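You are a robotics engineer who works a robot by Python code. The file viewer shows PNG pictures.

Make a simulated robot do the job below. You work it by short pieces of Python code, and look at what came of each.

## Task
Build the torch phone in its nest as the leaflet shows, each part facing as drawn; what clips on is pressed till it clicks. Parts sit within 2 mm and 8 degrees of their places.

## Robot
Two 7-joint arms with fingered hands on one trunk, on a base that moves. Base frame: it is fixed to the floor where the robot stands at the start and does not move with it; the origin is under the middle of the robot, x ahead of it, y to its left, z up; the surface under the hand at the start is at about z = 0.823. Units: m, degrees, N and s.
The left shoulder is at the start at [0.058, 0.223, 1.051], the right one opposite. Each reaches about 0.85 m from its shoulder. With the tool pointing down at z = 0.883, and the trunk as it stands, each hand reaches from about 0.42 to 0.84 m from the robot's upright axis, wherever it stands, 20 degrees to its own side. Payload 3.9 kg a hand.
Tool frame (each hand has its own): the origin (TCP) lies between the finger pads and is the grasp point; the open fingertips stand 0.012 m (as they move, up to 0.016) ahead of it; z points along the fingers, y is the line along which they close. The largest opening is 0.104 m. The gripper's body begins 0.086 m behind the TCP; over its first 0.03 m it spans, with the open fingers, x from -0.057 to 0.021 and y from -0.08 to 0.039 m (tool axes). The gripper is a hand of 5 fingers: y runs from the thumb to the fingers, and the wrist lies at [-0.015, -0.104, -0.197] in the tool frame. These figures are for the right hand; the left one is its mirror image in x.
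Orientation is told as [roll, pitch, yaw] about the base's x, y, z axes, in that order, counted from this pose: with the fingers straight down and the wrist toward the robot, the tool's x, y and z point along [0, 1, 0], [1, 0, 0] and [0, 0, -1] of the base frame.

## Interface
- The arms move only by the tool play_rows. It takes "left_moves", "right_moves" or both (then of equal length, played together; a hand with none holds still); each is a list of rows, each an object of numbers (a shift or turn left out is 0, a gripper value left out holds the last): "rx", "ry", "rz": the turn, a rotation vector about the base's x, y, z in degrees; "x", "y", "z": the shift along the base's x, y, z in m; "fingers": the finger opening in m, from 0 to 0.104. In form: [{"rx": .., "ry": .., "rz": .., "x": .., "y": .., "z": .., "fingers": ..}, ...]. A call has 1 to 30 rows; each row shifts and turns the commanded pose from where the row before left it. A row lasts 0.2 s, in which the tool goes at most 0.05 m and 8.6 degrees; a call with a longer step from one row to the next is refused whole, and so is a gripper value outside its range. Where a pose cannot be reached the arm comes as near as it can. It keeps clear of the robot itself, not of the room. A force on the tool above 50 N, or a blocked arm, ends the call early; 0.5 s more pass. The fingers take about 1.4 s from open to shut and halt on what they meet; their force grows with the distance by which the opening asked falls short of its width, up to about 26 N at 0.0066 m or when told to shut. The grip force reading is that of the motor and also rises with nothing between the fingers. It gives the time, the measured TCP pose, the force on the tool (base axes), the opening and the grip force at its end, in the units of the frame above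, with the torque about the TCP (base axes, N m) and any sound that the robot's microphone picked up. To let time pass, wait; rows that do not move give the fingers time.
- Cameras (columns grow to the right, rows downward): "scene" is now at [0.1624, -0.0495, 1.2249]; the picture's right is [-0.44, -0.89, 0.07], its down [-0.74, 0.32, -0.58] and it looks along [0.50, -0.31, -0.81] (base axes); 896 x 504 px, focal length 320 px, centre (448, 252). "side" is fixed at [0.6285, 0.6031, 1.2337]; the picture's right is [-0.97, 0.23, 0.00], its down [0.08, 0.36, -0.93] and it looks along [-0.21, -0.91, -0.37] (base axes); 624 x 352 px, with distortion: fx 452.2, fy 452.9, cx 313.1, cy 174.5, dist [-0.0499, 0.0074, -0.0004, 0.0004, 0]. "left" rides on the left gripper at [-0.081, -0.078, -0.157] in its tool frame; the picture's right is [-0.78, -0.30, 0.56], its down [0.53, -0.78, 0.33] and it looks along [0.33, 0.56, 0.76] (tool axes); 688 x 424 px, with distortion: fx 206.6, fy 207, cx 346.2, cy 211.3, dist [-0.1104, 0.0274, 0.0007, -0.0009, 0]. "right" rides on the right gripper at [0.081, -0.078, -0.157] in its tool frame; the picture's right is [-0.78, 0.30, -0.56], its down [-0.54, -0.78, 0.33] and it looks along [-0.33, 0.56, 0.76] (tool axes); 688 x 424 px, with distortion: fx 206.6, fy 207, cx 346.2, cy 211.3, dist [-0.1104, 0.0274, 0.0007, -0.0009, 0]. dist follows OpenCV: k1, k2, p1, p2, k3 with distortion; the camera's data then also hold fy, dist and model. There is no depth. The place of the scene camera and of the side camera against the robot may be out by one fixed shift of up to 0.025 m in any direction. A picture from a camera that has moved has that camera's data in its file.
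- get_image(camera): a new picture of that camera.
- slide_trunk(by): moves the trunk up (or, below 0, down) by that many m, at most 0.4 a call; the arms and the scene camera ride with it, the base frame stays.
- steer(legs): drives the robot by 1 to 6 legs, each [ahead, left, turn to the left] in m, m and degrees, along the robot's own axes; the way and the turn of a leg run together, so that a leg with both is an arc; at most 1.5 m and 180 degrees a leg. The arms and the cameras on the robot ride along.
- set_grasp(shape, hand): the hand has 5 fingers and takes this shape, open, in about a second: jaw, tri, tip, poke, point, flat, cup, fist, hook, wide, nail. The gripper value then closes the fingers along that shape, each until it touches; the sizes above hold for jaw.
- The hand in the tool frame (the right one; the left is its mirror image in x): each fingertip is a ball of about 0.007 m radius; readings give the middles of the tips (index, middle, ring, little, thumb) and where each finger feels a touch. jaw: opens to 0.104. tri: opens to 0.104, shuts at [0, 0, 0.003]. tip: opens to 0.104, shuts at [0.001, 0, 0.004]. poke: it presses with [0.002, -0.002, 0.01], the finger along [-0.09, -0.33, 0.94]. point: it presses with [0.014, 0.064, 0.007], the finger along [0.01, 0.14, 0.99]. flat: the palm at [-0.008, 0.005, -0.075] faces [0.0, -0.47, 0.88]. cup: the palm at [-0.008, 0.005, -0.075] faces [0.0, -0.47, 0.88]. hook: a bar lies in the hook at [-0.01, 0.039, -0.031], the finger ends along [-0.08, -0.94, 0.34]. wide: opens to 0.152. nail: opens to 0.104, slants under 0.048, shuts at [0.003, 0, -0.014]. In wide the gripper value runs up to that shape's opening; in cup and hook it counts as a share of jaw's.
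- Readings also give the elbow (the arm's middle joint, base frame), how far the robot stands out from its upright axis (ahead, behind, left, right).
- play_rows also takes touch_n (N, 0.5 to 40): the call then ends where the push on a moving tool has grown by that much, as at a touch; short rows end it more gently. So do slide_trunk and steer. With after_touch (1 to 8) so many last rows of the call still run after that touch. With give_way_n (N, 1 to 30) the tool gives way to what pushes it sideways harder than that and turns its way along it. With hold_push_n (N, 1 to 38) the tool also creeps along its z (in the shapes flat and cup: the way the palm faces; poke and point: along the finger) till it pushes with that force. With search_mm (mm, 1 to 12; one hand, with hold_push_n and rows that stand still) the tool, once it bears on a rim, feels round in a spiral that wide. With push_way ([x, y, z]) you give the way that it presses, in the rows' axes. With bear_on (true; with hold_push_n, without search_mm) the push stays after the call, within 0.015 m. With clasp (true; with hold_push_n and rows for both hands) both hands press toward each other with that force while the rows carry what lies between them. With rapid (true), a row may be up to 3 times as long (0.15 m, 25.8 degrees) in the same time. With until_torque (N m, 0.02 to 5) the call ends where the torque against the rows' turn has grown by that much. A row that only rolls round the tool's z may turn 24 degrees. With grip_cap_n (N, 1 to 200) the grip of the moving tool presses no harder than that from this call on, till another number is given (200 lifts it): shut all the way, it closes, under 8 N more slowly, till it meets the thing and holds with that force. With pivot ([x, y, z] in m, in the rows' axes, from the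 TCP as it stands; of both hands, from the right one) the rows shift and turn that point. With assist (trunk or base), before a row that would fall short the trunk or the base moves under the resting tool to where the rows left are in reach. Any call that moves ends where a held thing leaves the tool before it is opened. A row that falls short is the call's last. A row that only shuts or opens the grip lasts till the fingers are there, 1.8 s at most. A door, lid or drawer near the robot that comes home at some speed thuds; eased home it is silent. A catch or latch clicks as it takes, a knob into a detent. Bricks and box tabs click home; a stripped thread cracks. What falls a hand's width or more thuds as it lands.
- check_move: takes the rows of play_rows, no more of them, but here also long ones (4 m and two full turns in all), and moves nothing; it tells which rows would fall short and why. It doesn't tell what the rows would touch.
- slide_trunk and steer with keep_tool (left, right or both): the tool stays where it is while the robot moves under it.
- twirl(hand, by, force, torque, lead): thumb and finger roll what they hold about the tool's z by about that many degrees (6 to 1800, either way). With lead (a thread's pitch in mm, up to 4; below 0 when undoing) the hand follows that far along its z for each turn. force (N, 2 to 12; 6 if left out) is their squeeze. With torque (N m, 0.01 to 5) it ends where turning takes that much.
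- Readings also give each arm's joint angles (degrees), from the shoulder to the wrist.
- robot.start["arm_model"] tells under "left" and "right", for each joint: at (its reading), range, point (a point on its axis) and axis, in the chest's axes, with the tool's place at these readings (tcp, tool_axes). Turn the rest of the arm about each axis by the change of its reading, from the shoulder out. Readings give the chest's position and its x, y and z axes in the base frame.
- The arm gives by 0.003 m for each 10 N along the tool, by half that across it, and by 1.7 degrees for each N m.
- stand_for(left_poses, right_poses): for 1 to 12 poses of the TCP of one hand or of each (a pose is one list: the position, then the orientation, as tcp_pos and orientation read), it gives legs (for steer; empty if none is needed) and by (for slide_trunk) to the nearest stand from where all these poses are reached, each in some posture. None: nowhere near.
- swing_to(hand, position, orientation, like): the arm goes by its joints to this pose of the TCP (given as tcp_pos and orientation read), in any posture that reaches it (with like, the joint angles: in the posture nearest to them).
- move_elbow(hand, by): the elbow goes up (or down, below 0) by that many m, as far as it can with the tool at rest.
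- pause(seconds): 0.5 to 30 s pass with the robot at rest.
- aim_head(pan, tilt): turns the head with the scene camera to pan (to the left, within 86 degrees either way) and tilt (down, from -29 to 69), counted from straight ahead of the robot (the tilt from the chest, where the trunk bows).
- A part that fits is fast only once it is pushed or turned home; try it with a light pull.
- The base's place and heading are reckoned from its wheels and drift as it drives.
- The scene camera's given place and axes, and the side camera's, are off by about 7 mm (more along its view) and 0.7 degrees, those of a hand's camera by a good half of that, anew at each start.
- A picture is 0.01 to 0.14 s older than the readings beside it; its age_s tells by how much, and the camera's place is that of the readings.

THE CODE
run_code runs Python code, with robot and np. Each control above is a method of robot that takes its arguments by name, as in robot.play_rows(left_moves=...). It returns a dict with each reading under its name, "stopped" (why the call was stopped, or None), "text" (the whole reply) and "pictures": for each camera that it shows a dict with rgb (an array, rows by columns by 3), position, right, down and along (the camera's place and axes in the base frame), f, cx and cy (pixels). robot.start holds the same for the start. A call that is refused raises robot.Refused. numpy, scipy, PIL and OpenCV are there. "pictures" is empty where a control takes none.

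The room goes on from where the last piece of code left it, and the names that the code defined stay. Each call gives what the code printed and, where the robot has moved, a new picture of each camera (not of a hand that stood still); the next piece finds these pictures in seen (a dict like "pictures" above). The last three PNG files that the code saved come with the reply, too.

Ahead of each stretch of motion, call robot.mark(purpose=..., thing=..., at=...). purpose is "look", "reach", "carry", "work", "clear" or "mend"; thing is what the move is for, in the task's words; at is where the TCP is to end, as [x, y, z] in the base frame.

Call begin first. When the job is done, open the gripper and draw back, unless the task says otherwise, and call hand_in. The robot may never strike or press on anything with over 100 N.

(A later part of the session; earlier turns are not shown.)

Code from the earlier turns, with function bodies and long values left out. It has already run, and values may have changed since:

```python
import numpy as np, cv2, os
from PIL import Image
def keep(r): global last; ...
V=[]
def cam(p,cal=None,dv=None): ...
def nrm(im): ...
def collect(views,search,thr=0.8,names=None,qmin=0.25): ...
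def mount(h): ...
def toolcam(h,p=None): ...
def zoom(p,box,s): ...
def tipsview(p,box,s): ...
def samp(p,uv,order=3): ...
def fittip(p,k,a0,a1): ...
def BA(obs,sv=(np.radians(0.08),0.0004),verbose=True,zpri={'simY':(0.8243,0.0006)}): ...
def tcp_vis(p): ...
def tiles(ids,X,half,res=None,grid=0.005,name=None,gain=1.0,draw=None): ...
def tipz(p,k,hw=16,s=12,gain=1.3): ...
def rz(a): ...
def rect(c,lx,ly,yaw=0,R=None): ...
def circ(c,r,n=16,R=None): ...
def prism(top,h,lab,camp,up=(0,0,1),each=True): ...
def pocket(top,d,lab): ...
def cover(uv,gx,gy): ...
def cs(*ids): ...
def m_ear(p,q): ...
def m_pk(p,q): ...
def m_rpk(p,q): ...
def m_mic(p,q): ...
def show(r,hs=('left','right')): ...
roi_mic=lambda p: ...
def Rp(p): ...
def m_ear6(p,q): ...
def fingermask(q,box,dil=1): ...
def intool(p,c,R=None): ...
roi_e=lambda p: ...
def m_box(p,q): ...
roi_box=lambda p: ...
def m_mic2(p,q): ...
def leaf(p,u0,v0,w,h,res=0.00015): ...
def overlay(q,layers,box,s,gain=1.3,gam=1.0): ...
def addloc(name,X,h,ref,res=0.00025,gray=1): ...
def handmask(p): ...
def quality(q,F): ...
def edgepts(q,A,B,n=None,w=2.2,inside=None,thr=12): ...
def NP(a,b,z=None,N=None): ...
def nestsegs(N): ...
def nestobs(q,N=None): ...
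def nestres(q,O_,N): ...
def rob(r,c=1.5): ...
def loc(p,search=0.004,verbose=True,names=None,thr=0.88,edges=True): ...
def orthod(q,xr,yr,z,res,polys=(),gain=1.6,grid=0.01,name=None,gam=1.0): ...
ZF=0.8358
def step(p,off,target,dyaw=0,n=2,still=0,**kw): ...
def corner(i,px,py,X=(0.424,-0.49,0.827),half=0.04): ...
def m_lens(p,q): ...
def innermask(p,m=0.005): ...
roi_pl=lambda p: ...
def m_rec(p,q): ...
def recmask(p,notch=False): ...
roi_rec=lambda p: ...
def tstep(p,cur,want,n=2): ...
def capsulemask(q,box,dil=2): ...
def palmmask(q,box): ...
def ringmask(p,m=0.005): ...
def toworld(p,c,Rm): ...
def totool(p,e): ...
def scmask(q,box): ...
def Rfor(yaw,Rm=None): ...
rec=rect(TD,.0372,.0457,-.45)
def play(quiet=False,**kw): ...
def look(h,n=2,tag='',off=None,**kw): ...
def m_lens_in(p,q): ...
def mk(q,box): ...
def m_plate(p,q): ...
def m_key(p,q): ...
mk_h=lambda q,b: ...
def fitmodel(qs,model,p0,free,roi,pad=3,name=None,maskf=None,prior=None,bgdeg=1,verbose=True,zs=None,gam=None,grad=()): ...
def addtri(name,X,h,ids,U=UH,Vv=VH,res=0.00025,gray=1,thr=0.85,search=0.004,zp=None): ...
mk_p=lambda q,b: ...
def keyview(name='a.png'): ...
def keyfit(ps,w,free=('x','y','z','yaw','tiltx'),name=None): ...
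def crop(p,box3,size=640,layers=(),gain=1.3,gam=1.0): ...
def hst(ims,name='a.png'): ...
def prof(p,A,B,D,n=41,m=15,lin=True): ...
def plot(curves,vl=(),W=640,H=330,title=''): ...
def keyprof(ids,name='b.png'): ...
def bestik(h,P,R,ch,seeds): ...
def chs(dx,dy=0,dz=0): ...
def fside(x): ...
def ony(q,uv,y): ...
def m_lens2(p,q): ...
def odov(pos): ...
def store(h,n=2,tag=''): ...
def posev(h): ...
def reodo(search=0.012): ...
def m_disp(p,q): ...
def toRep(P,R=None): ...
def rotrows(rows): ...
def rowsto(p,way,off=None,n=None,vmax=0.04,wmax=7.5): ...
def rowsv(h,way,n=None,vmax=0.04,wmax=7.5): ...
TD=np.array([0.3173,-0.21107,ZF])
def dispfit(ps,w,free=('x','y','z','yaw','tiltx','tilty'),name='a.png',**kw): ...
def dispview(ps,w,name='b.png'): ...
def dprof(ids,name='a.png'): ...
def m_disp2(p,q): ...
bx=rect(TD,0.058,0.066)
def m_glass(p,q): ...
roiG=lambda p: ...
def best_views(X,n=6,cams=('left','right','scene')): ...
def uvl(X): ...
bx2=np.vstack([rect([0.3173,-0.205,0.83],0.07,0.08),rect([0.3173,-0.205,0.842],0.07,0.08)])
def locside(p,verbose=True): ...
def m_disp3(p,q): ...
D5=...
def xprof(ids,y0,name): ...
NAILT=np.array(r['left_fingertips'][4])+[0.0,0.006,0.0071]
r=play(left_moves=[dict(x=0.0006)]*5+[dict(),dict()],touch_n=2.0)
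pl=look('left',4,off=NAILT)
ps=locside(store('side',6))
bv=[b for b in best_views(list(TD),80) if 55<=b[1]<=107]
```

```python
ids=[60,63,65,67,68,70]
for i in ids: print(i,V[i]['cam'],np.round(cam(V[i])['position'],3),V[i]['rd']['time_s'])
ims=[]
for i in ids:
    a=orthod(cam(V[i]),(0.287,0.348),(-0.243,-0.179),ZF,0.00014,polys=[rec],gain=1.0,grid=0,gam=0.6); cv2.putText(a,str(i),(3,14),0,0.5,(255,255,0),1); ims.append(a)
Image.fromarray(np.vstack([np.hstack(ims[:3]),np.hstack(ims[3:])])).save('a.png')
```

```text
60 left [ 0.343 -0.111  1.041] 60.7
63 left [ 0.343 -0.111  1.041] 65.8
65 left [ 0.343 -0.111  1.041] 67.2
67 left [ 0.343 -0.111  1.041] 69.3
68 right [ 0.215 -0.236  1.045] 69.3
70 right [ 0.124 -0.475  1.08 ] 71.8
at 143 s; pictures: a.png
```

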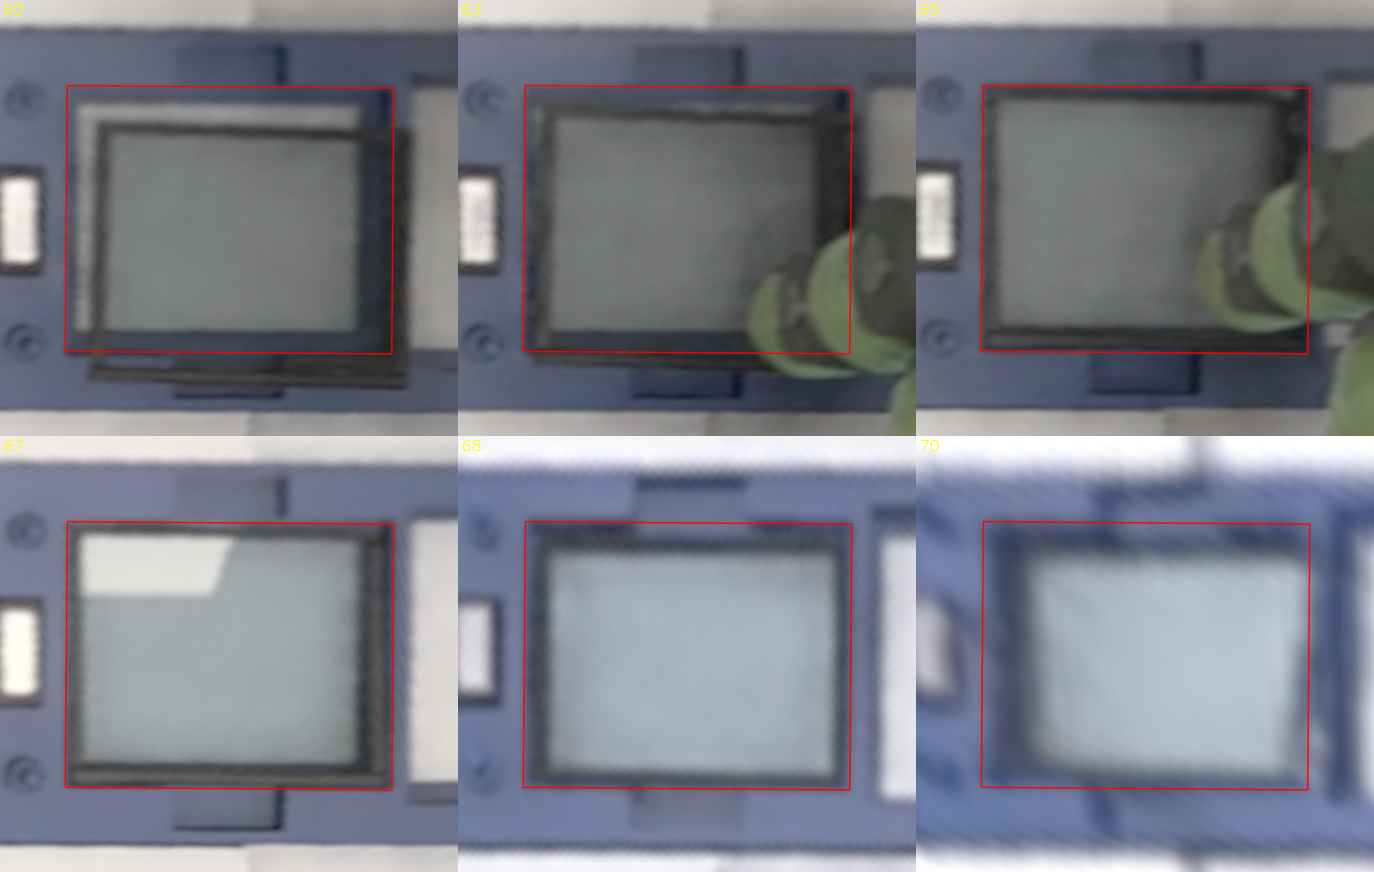

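```python
PADT=np.array([0.0,-0.029,-0.0066])
t,R=tcp_vis(pl); cur=t+R@PADT; print(cur)
r=play(left_moves=[dict(z=0.0055),dict(x=0.3075-cur[0]-0.0,y=-0.2111-cur[1]),dict(z=-0.001)],quiet=True)
r=play(left_moves=[dict()]*6,hold_push_n=5,push_way=[0,0,-1])
pl=look('left',3,off=PADT); ps=locside(store('side',6)); z0=tcp_vis(pl)[0][2]
hst([crop(pl,bx,gam=0.7,gain=1.0,layers=[('r',rec,None)],size=640),crop(ps,bx2,gam=0.7,gain=1.0,size=650,layers=[('r',rec,None)])],'a.png')
```

```text
[ 0.29164542 -0.21069738  0.83492438]
t=145.1 stopped=None
 left pos [0.321, -0.2075, 0.8318] ori [0.0, -1.6, -1.2] F [-29.2, 6.9, 5.4] meanF [-25.09, 5.49, 4.5] gap 0.0427 grip 0.0
   tips [-0.0011, 0.028, -0.0143] [-0.0012, -0.0294, -0.0152] touch [None, None, None, None, [0.0012, -0.0239, -0.0061]]
view 142 left n 14 med 0.10 max 0.26 edges 40 0.09 [-0.15 -0.01 -0.6 ] [ 3.7 -1.3 -0.9] ['screwR', 'simY', 'sd', 'spk']
  tcp [ 0.3243 -0.2107  0.8323] [-0.12, -1.57, -1.69] point [ 0.29511 -0.20979  0.83808] vis-cmd [0. 0. 0.]
view 143 side n 0 med 0.00 max 0.00 edges 54 0.18 [-0.45  0.29  0.04] [7.3 1.3 3.4] []
at 145 s; pictures: scene, left, side, a.png
```

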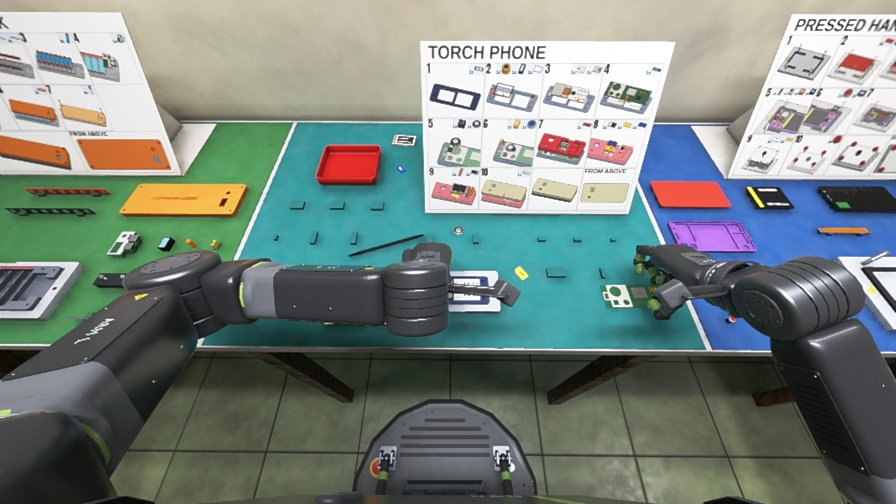

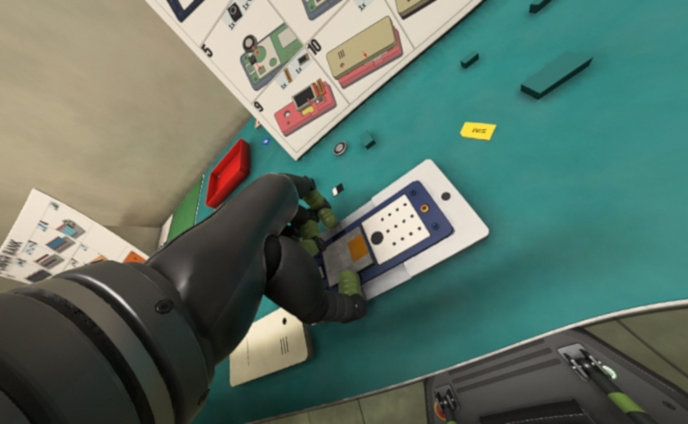

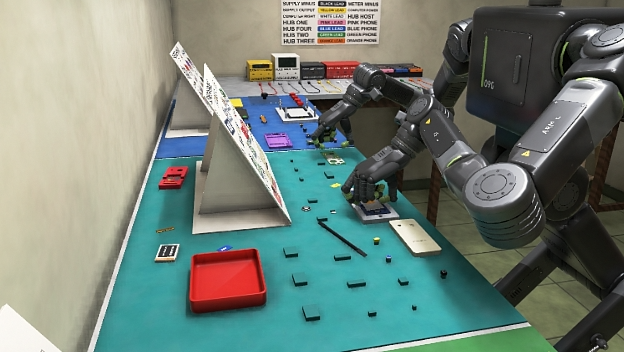

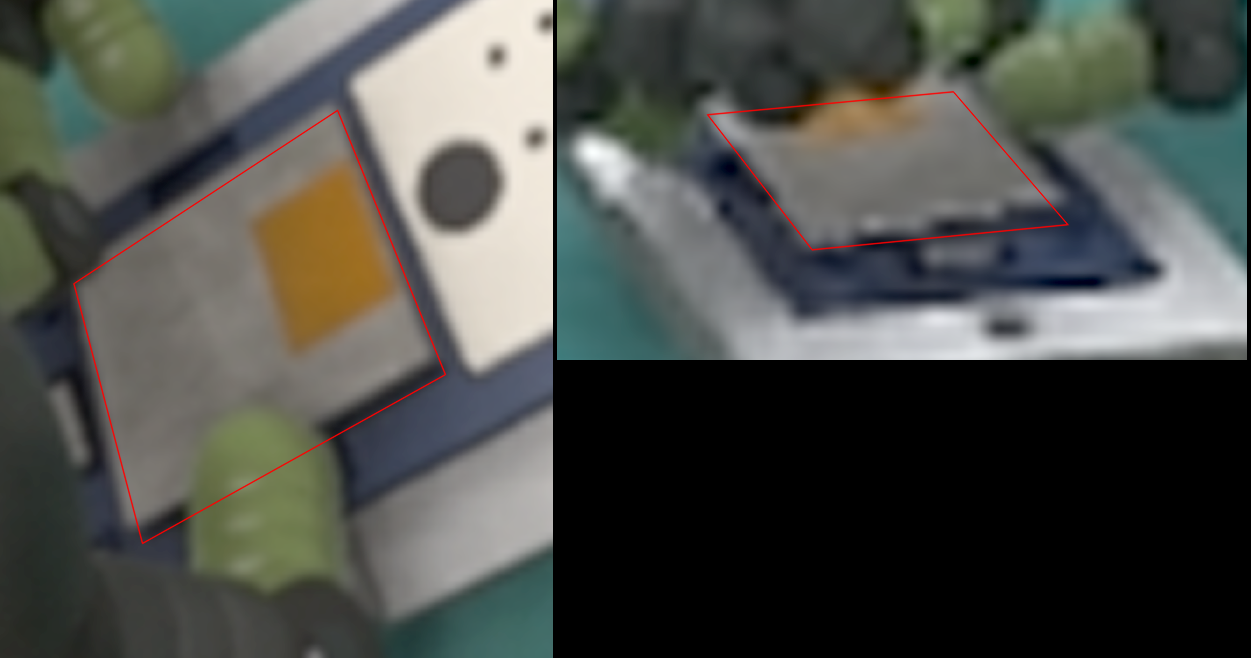

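```python
r=play(left_moves=[dict(x=-0.008),dict(x=-0.007),dict(),dict()])
pl=look('left',3,off=PADT); ps=locside(store('side',6)); psn=look('scene',3)
hst([crop(pl,bx,gam=0.7,gain=1.0,layers=[('r',rec,None)],size=640),crop(ps,bx2,gam=0.7,gain=1.0,size=650,layers=[('r',rec,None)])],'a.png')
xprof([138,140,142,pl['i']],-0.228,'b.png')
```

```text
t=146.4 stopped=None
 left pos [0.3167, -0.2093, 0.8332] ori [-0.1, -2.2, -0.5] F [-5.3, -0.4, 0.5] meanF [-10.03, 0.67, 1.91] gap 0.0423 grip 0.0
   tips [-0.0011, 0.028, -0.0143] [-0.0035, -0.0262, -0.017] touch [None, None, None, None, [0.0005, -0.0191, -0.0094]]
view 144 left n 14 med 0.06 max 0.32 edges 40 0.05 [-0.02 -0.04 -0.61] [ 3.6 -0.8 -0. ] ['screwR', 'simY', 'sd', 'spk']
  tcp [ 0.3194 -0.2119  0.833 ] [-0.27, -2.27, -0.95] point [ 0.29019 -0.21134  0.83847] vis-cmd [10.2 -1.2  0.7]
view 145 side n 0 med 0.00 max 0.00 edges 59 0.12 [-0.39  0.28  0.14] [6.5 0.2 3.6] []
view 146 scene n 33 med 0.07 max 0.63 edges 43 0.24 [-0.06  0.02 -0.59] [ 2.7  1.  -0.1] ['simY', 'brd1', 'brd2', 'brd4', 'spudL', 'spudR']
at 147 s; pictures: scene, left, side, a.png, b.png
```

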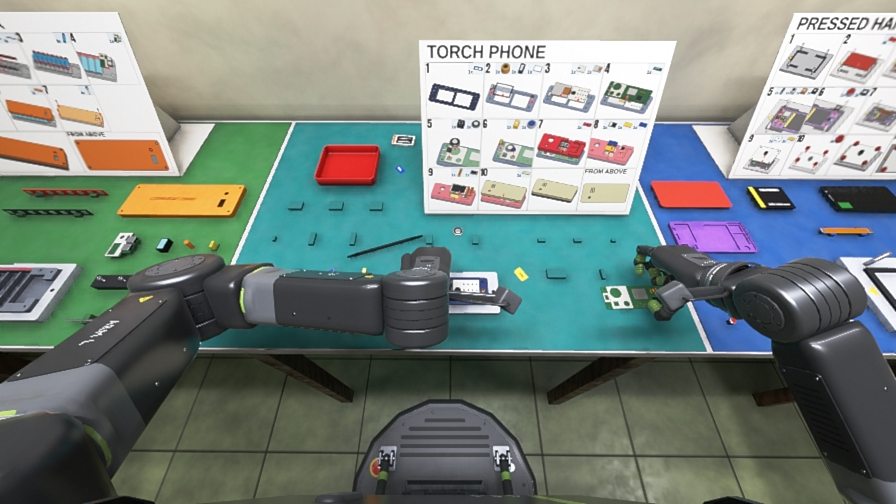

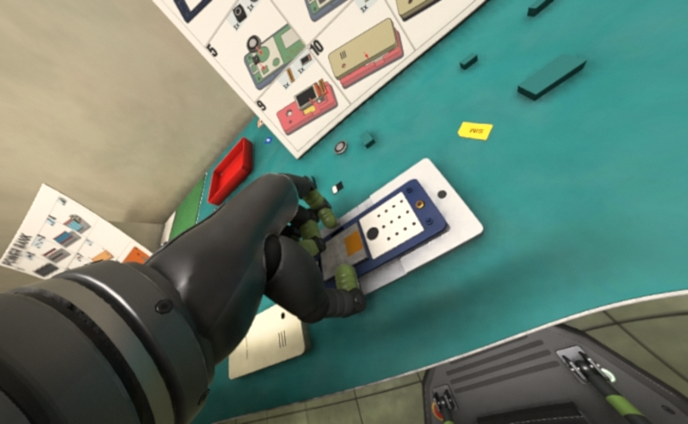

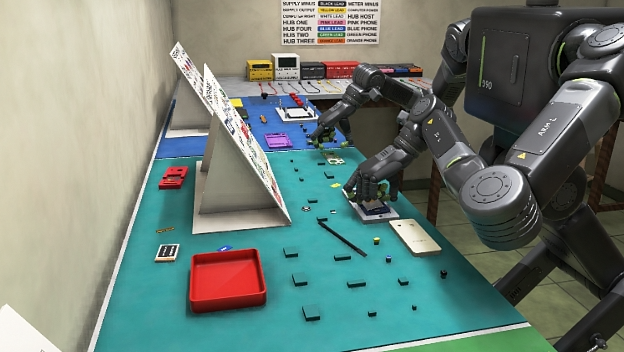

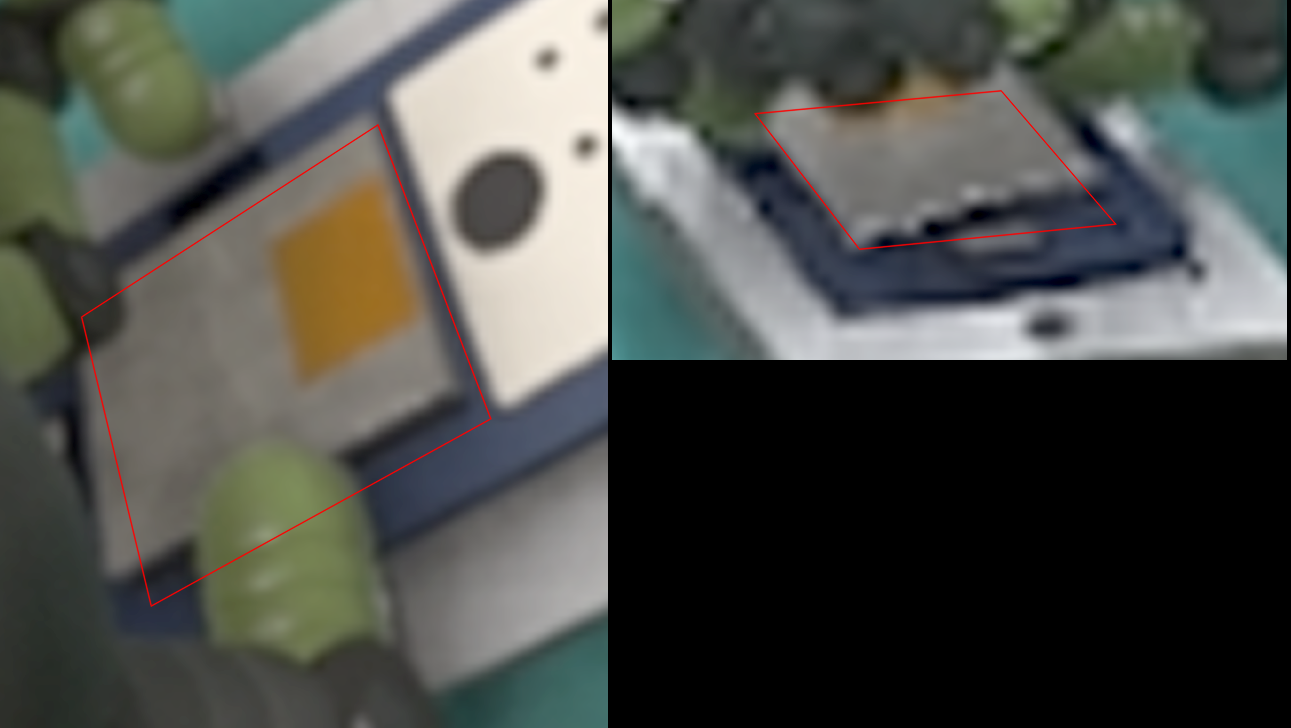

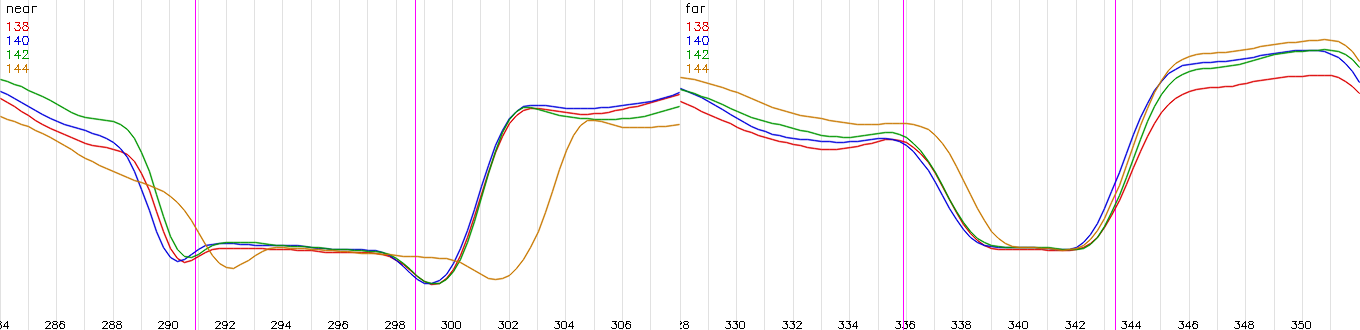

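```python
r=play(left_moves=[dict(z=-0.0012,x=-0.0004),dict(z=-0.0012,x=-0.0004),dict(z=-0.001,x=-0.0006),dict(x=-0.001),dict(x=-0.002),dict(x=-0.002),dict(),dict()])
pl=look('left',3,off=PADT); ps=locside(store('side',6)); psn=look('scene',3)
hst([crop(pl,bx,gam=0.7,gain=1.0,layers=[('r',rec,None)],size=640),crop(ps,bx2,gam=0.7,gain=1.0,size=650,layers=[('r',rec,None)])],'a.png')
xprof([138,140,144,pl['i']],-0.228,'b.png')
```

```text
t=148.3 stopped=None
 left pos [0.312, -0.2094, 0.8272] ori [-0.2, -2.2, -0.3] F [0.5, 0.3, 0.5] meanF [0.68, -0.04, 0.9] gap 0.0422 grip 0.1
   tips [-0.0011, 0.028, -0.0143] [-0.0017, -0.0289, -0.0151] touch [None, None, None, None, [0.0023, -0.0243, -0.0061]]
view 147 left n 14 med 0.09 max 0.22 edges 40 0.10 [-0.14 -0.09 -0.51] [ 2.4 -2.4  0.1] ['screwR', 'simY', 'sd', 'spk']
  tcp [ 0.3156 -0.2115  0.8291] [-0.26, -2.3, -0.79] point [ 0.28636 -0.21111  0.83449] vis-cmd [12.7 -0.9  0.2]
view 148 side n 0 med 0.00 max 0.00 edges 61 0.14 [-0.39  0.28  0.15] [6.6 0.6 3.8] []
view 149 scene n 33 med 0.07 max 0.58 edges 45 0.30 [-0.08  0.04 -0.61] [ 3.   1.2 -0. ] ['simY', 'brd1', 'brd2', 'brd4', 'spudL', 'spudR']
at 148 s; pictures: scene, left, side, a.png, b.png
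```

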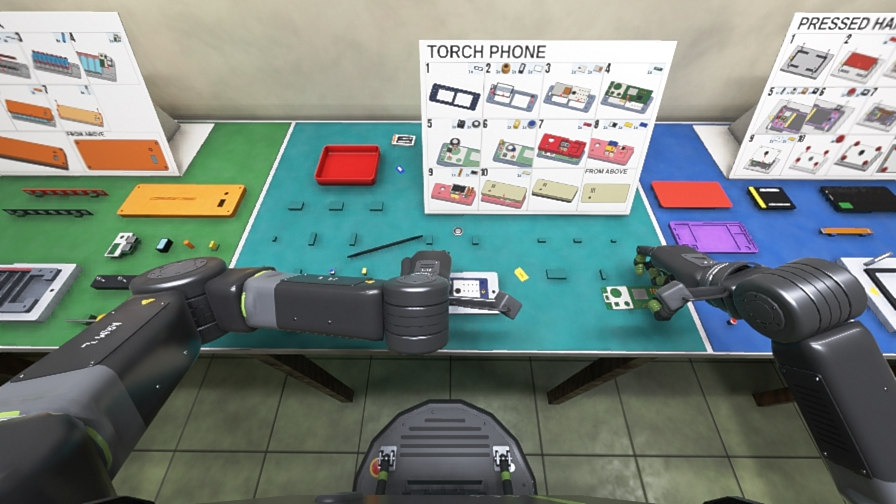

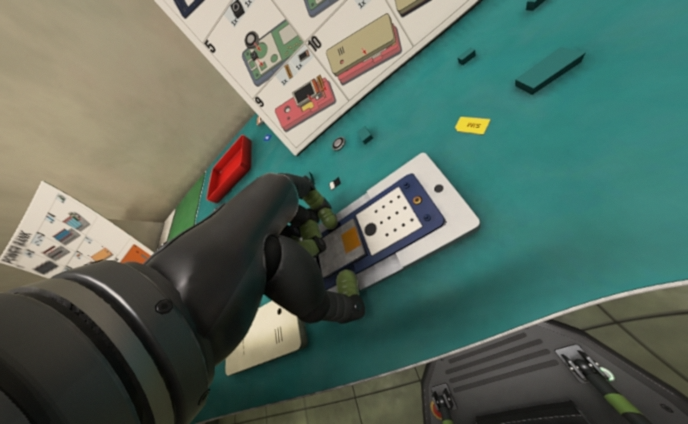

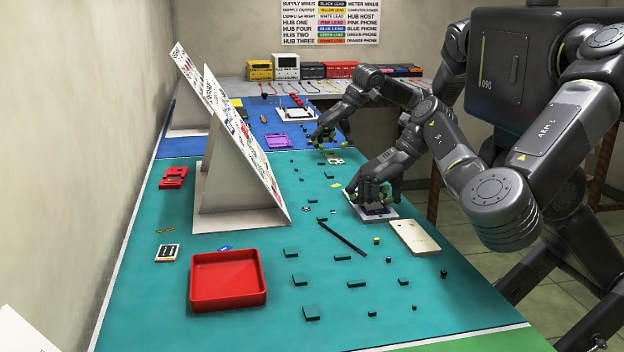

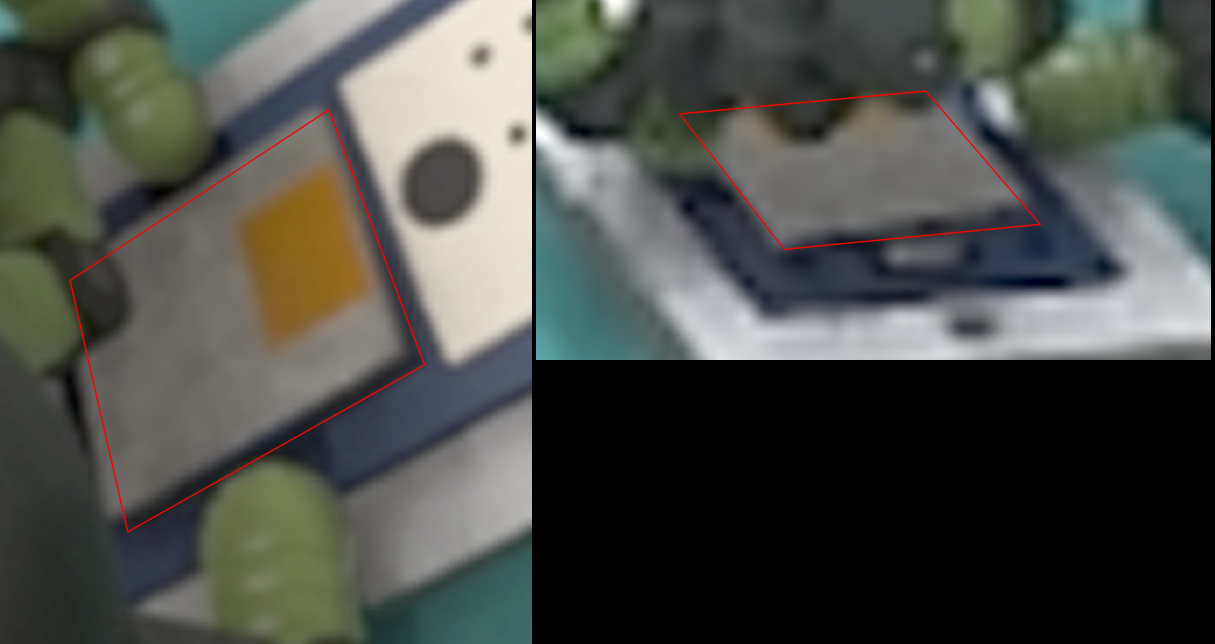

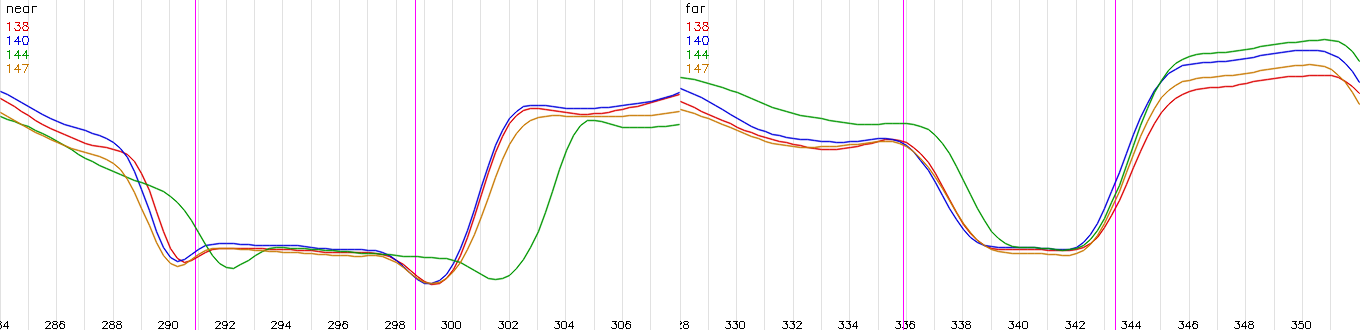

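```python
r=play(left_moves=[dict(z=0.002),dict(z=0.002),dict(),dict(),dict(x=0.002),dict(x=0.002),dict(),dict()],touch_n=4)
NAILT=np.array(r['left_fingertips'][4])+[0.001,0.005,0.009]
pl=look('left',3,off=NAILT)
r=play(left_moves=[dict(z=-0.0007)]*7+[dict(),dict()],touch_n=1.5)
NAILT=np.array(r['left_fingertips'][4])+[0.001,0.005,0.009]
pl=look('left',3,off=NAILT)
def touches(p,h='left'):
    t,R=tcp_vis(p); T=last.get(h+'_touch')
    return None if not T else [None if x is None else np.round((t+R@np.array(x))*1e3,1).tolist() for x in T]
print(touches(pl))
```

```text
t=150.1 stopped=None
 left pos [0.3151, -0.2086, 0.833] ori [-0.2, -2.2, -0.3] F [0.2, -1.1, 0.7] meanF [0.24, -0.05, 0.36] gap 0.0427 grip 0.1
   tips [-0.0011, 0.028, -0.0143] [-0.0019, -0.0298, -0.0144] touch None
view 150 left n 14 med 0.08 max 0.35 edges 40 0.07 [-0.14 -0.09 -0.56] [ 2.2 -1.3 -1.3] ['screwR', 'simY', 'sd', 'spk']
  tcp [ 0.3194 -0.2112  0.833 ] [-0.28, -2.29, -0.8] point [ 0.29442 -0.21168  0.83738] vis-cmd [12.6 -0.5  0.1]
t=152.3 stopped=stopped in row 8 (left hand): the force on the tool changed by as much as was asked; the commanded pose now lies on the row's line, as far along as the tool got
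 left pos [0.3158, -0.2082, 0.8295] ori [-0.2, -2.2, -0.3] F [0.9, 0.4, 0.4] meanF None gap 0.0419 grip 0.0
   tips [-0.0011, 0.028, -0.0143] [-0.0008, -0.0288, -0.0143] touch None
 stopped in row 8 (left hand): the force on the tool changed by as much as was asked; the commanded pose now lies on the row's line, as far along as the tool got
view 151 left n 14 med 0.09 max 0.29 edges 40 0.07 [-0.12 -0.17 -0.54] [ 3.7 -1.6 -0.8] ['screwR', 'simY', 'sd', 'spk']
  tcp [ 0.3192 -0.2113  0.8297] [-0.27, -2.31, -0.78] point [ 0.29524 -0.21077  0.83399] vis-cmd [0. 0. 0.]
None
at 152 s; pictures: scene, left, side
```

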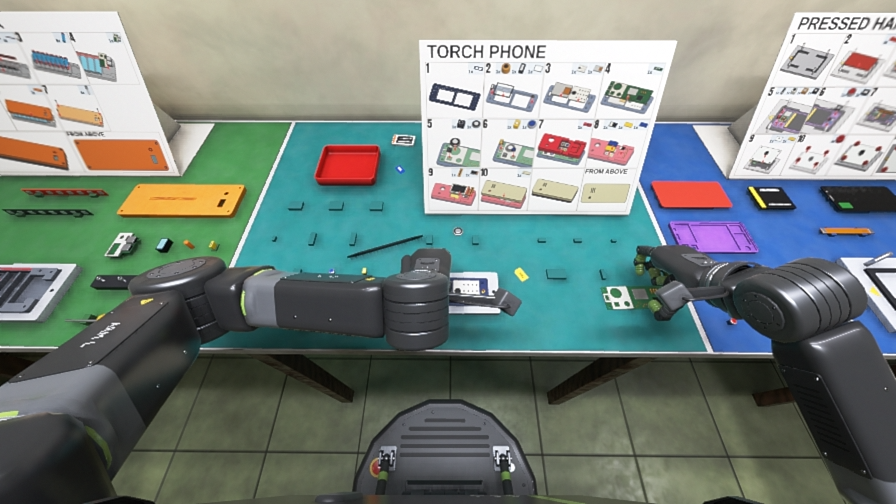

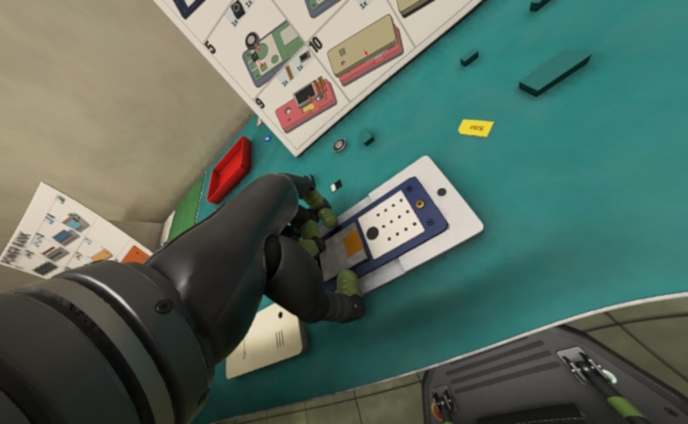

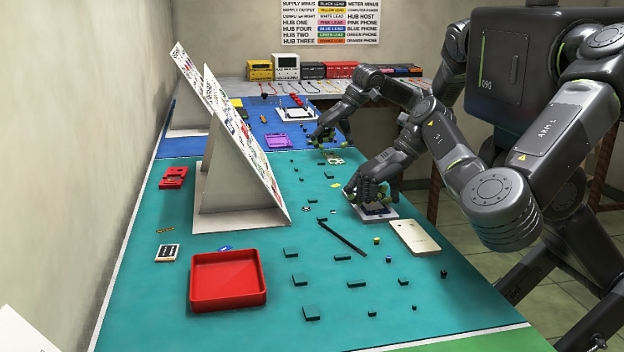

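```python
r=play(left_moves=[dict(z=0.0004,x=0.0005)]+[dict(x=0.0007)]*3+[dict(x=0.0005)]*4+[dict(),dict()],touch_n=2.0)
pl=look('left',4,off=NAILT); ps=locside(store('side',6)); print(touches(pl))
hst([crop(pl,bx,gam=0.7,gain=1.0,layers=[('r',rec,None)],size=640),crop(ps,bx2,gam=0.7,gain=1.0,size=650,layers=[('r',rec,None)])],'a.png')
xprof([140,147,151,pl['i']],-0.228,'b.png')
```

```text
t=154.6 stopped=None
 left pos [0.3195, -0.2082, 0.8301] ori [-0.2, -2.2, -0.3] F [-0.4, 0.2, -0.1] meanF [-0.57, -0.33, -0.02] gap 0.0419 grip 0.2
   tips [-0.0011, 0.028, -0.0143] [-0.0008, -0.0288, -0.0143] touch [None, None, None, None, [0.0028, -0.0238, -0.0066]]
view 152 left n 13 med 0.09 max 0.23 edges 40 0.09 [-0.11 -0.06 -0.47] [ 1.8 -0.5  0.1] ['screwR', 'simY', 'sd']
  tcp [ 0.3233 -0.2115  0.8303] [-0.29, -2.32, -0.81] point [ 0.29933 -0.21091  0.83463] vis-cmd [-0.5 -0.2  0.2]
view 153 side n 0 med 0.00 max 0.00 edges 57 0.28 [-0.49  0.28  0.01] [7.5 1.4 2.9] []
[None, None, None, None, [299.3, -208.3, 835.9]]
at 155 s; pictures: scene, left, side, a.png, b.png
```

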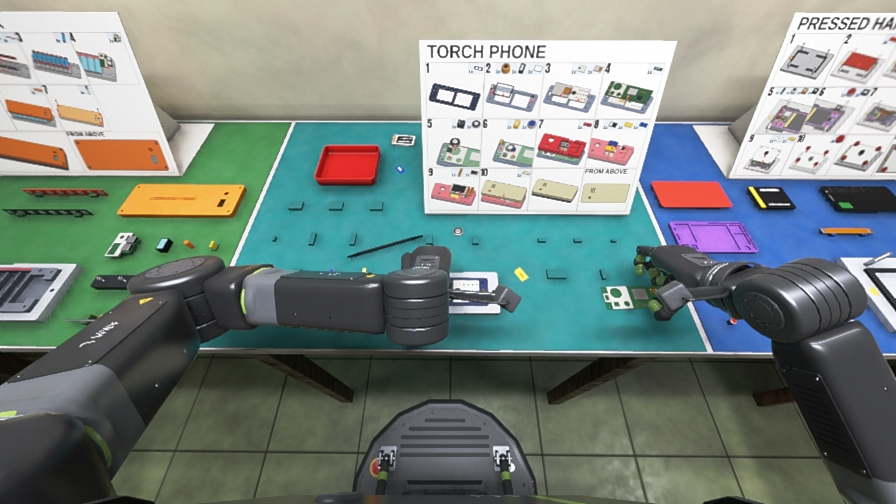

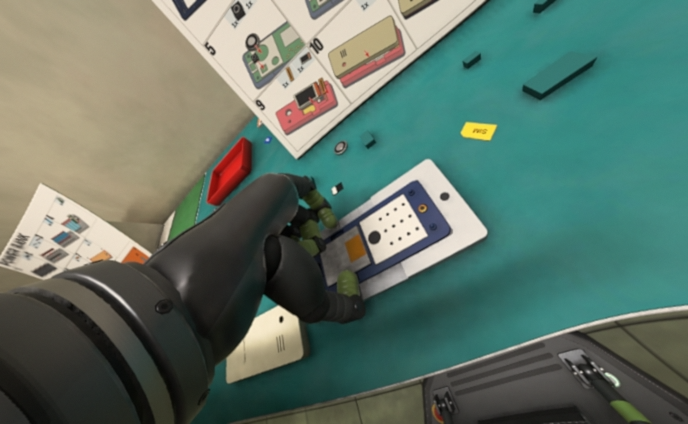

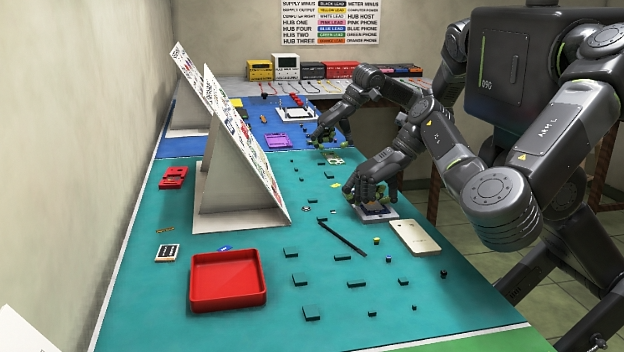

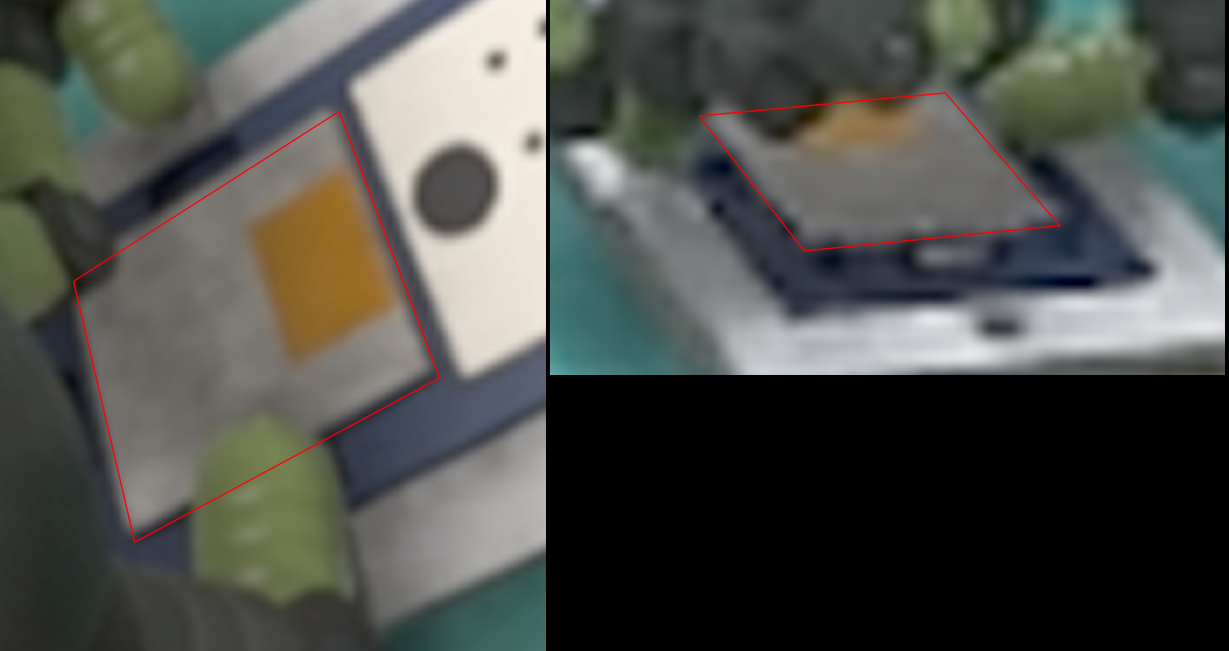

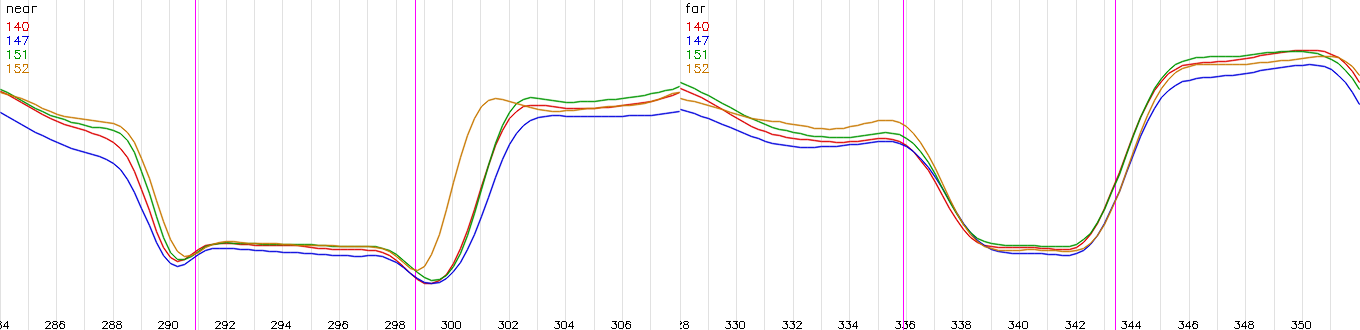

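```python
robot.mark(purpose='clear',thing='display',at=[0.31,-0.19,0.87])
r=play(left_moves=[dict(x=-0.0015),dict(z=0.003),dict(z=0.012),dict(z=0.022,y=0.01,rz=-4)])
pl=look('left',4); ps=locside(store('side',6))
D8=fitmodel([cam(pl),cam(ps)],m_disp3,dict(D5,x=0.3178,z=0.8365,tiltx=0,tilty=0,yaw=-0.45),['x','y','z','yaw','tiltx','tilty'],roi_pl,pad=2,name='a.png',maskf=capsulemask,bgdeg=0,grad=('b','f'))
print(np.round(roi_pl(D8)*1e3,1))
a=tiles([95,103,105],[0.288,0.05,0.837],0.012,gain=1.4,res=0.00007)
b=tiles([95,103,105],[0.357,-0.015,0.834],0.012,gain=1.4,res=0.00007)
c=tiles([95,103,105],[0.358,-0.0753,0.8356],0.012,gain=1.2,res=0.00007)
d=tiles([95,103,pl['i']],[0.4531,-0.247,0.8275],0.012,gain=1.2,res=0.00007)
Image.fromarray(np.vstack([a,b,c,d])).save('b.png')
```

```text
t=156.1 stopped=None
 left pos [0.3197, -0.1988, 0.8668] ori [-0.2, -2.5, -4.6] F [-0.4, -1.1, 0.8] meanF None gap 0.0419 grip 0.1
   tips [-0.0011, 0.028, -0.0143] [-0.0008, -0.0288, -0.0143] touch None
view 154 left n 17 med 0.07 max 0.23 edges 50 0.07 [-0.22 -0.06 -0.2 ] [ 2.5 -1.4  0.9] ['screwR', 'simY', 'sd', 'spk']
  tcp [ 0.3217 -0.2015  0.8666] [-0.29, -2.36, -4.65] point [ 0.32117 -0.2044   0.87364] vis-cmd [-0.6 -0.1 -0.4]
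view 155 side n 0 med 0.00 max 0.00 edges 79 0.17 [-0.43  0.31  0.14] [7.6 2.8 4.2] []
x=317.89(0.11) y=-211.16(0.08) z=837.14(0.18) yaw=-0.88(0.17) tiltx=-1.41(0.33) tilty=-2.30(0.48) rms 10.7
[[ 336.4 -189.   837.3]
 [ 300.1 -188.4  835.9]
 [ 299.3 -233.4  837. ]
 [ 335.7 -233.9  838.4]]
at 156 s; pictures: scene, left, side, a.png, b.png
```

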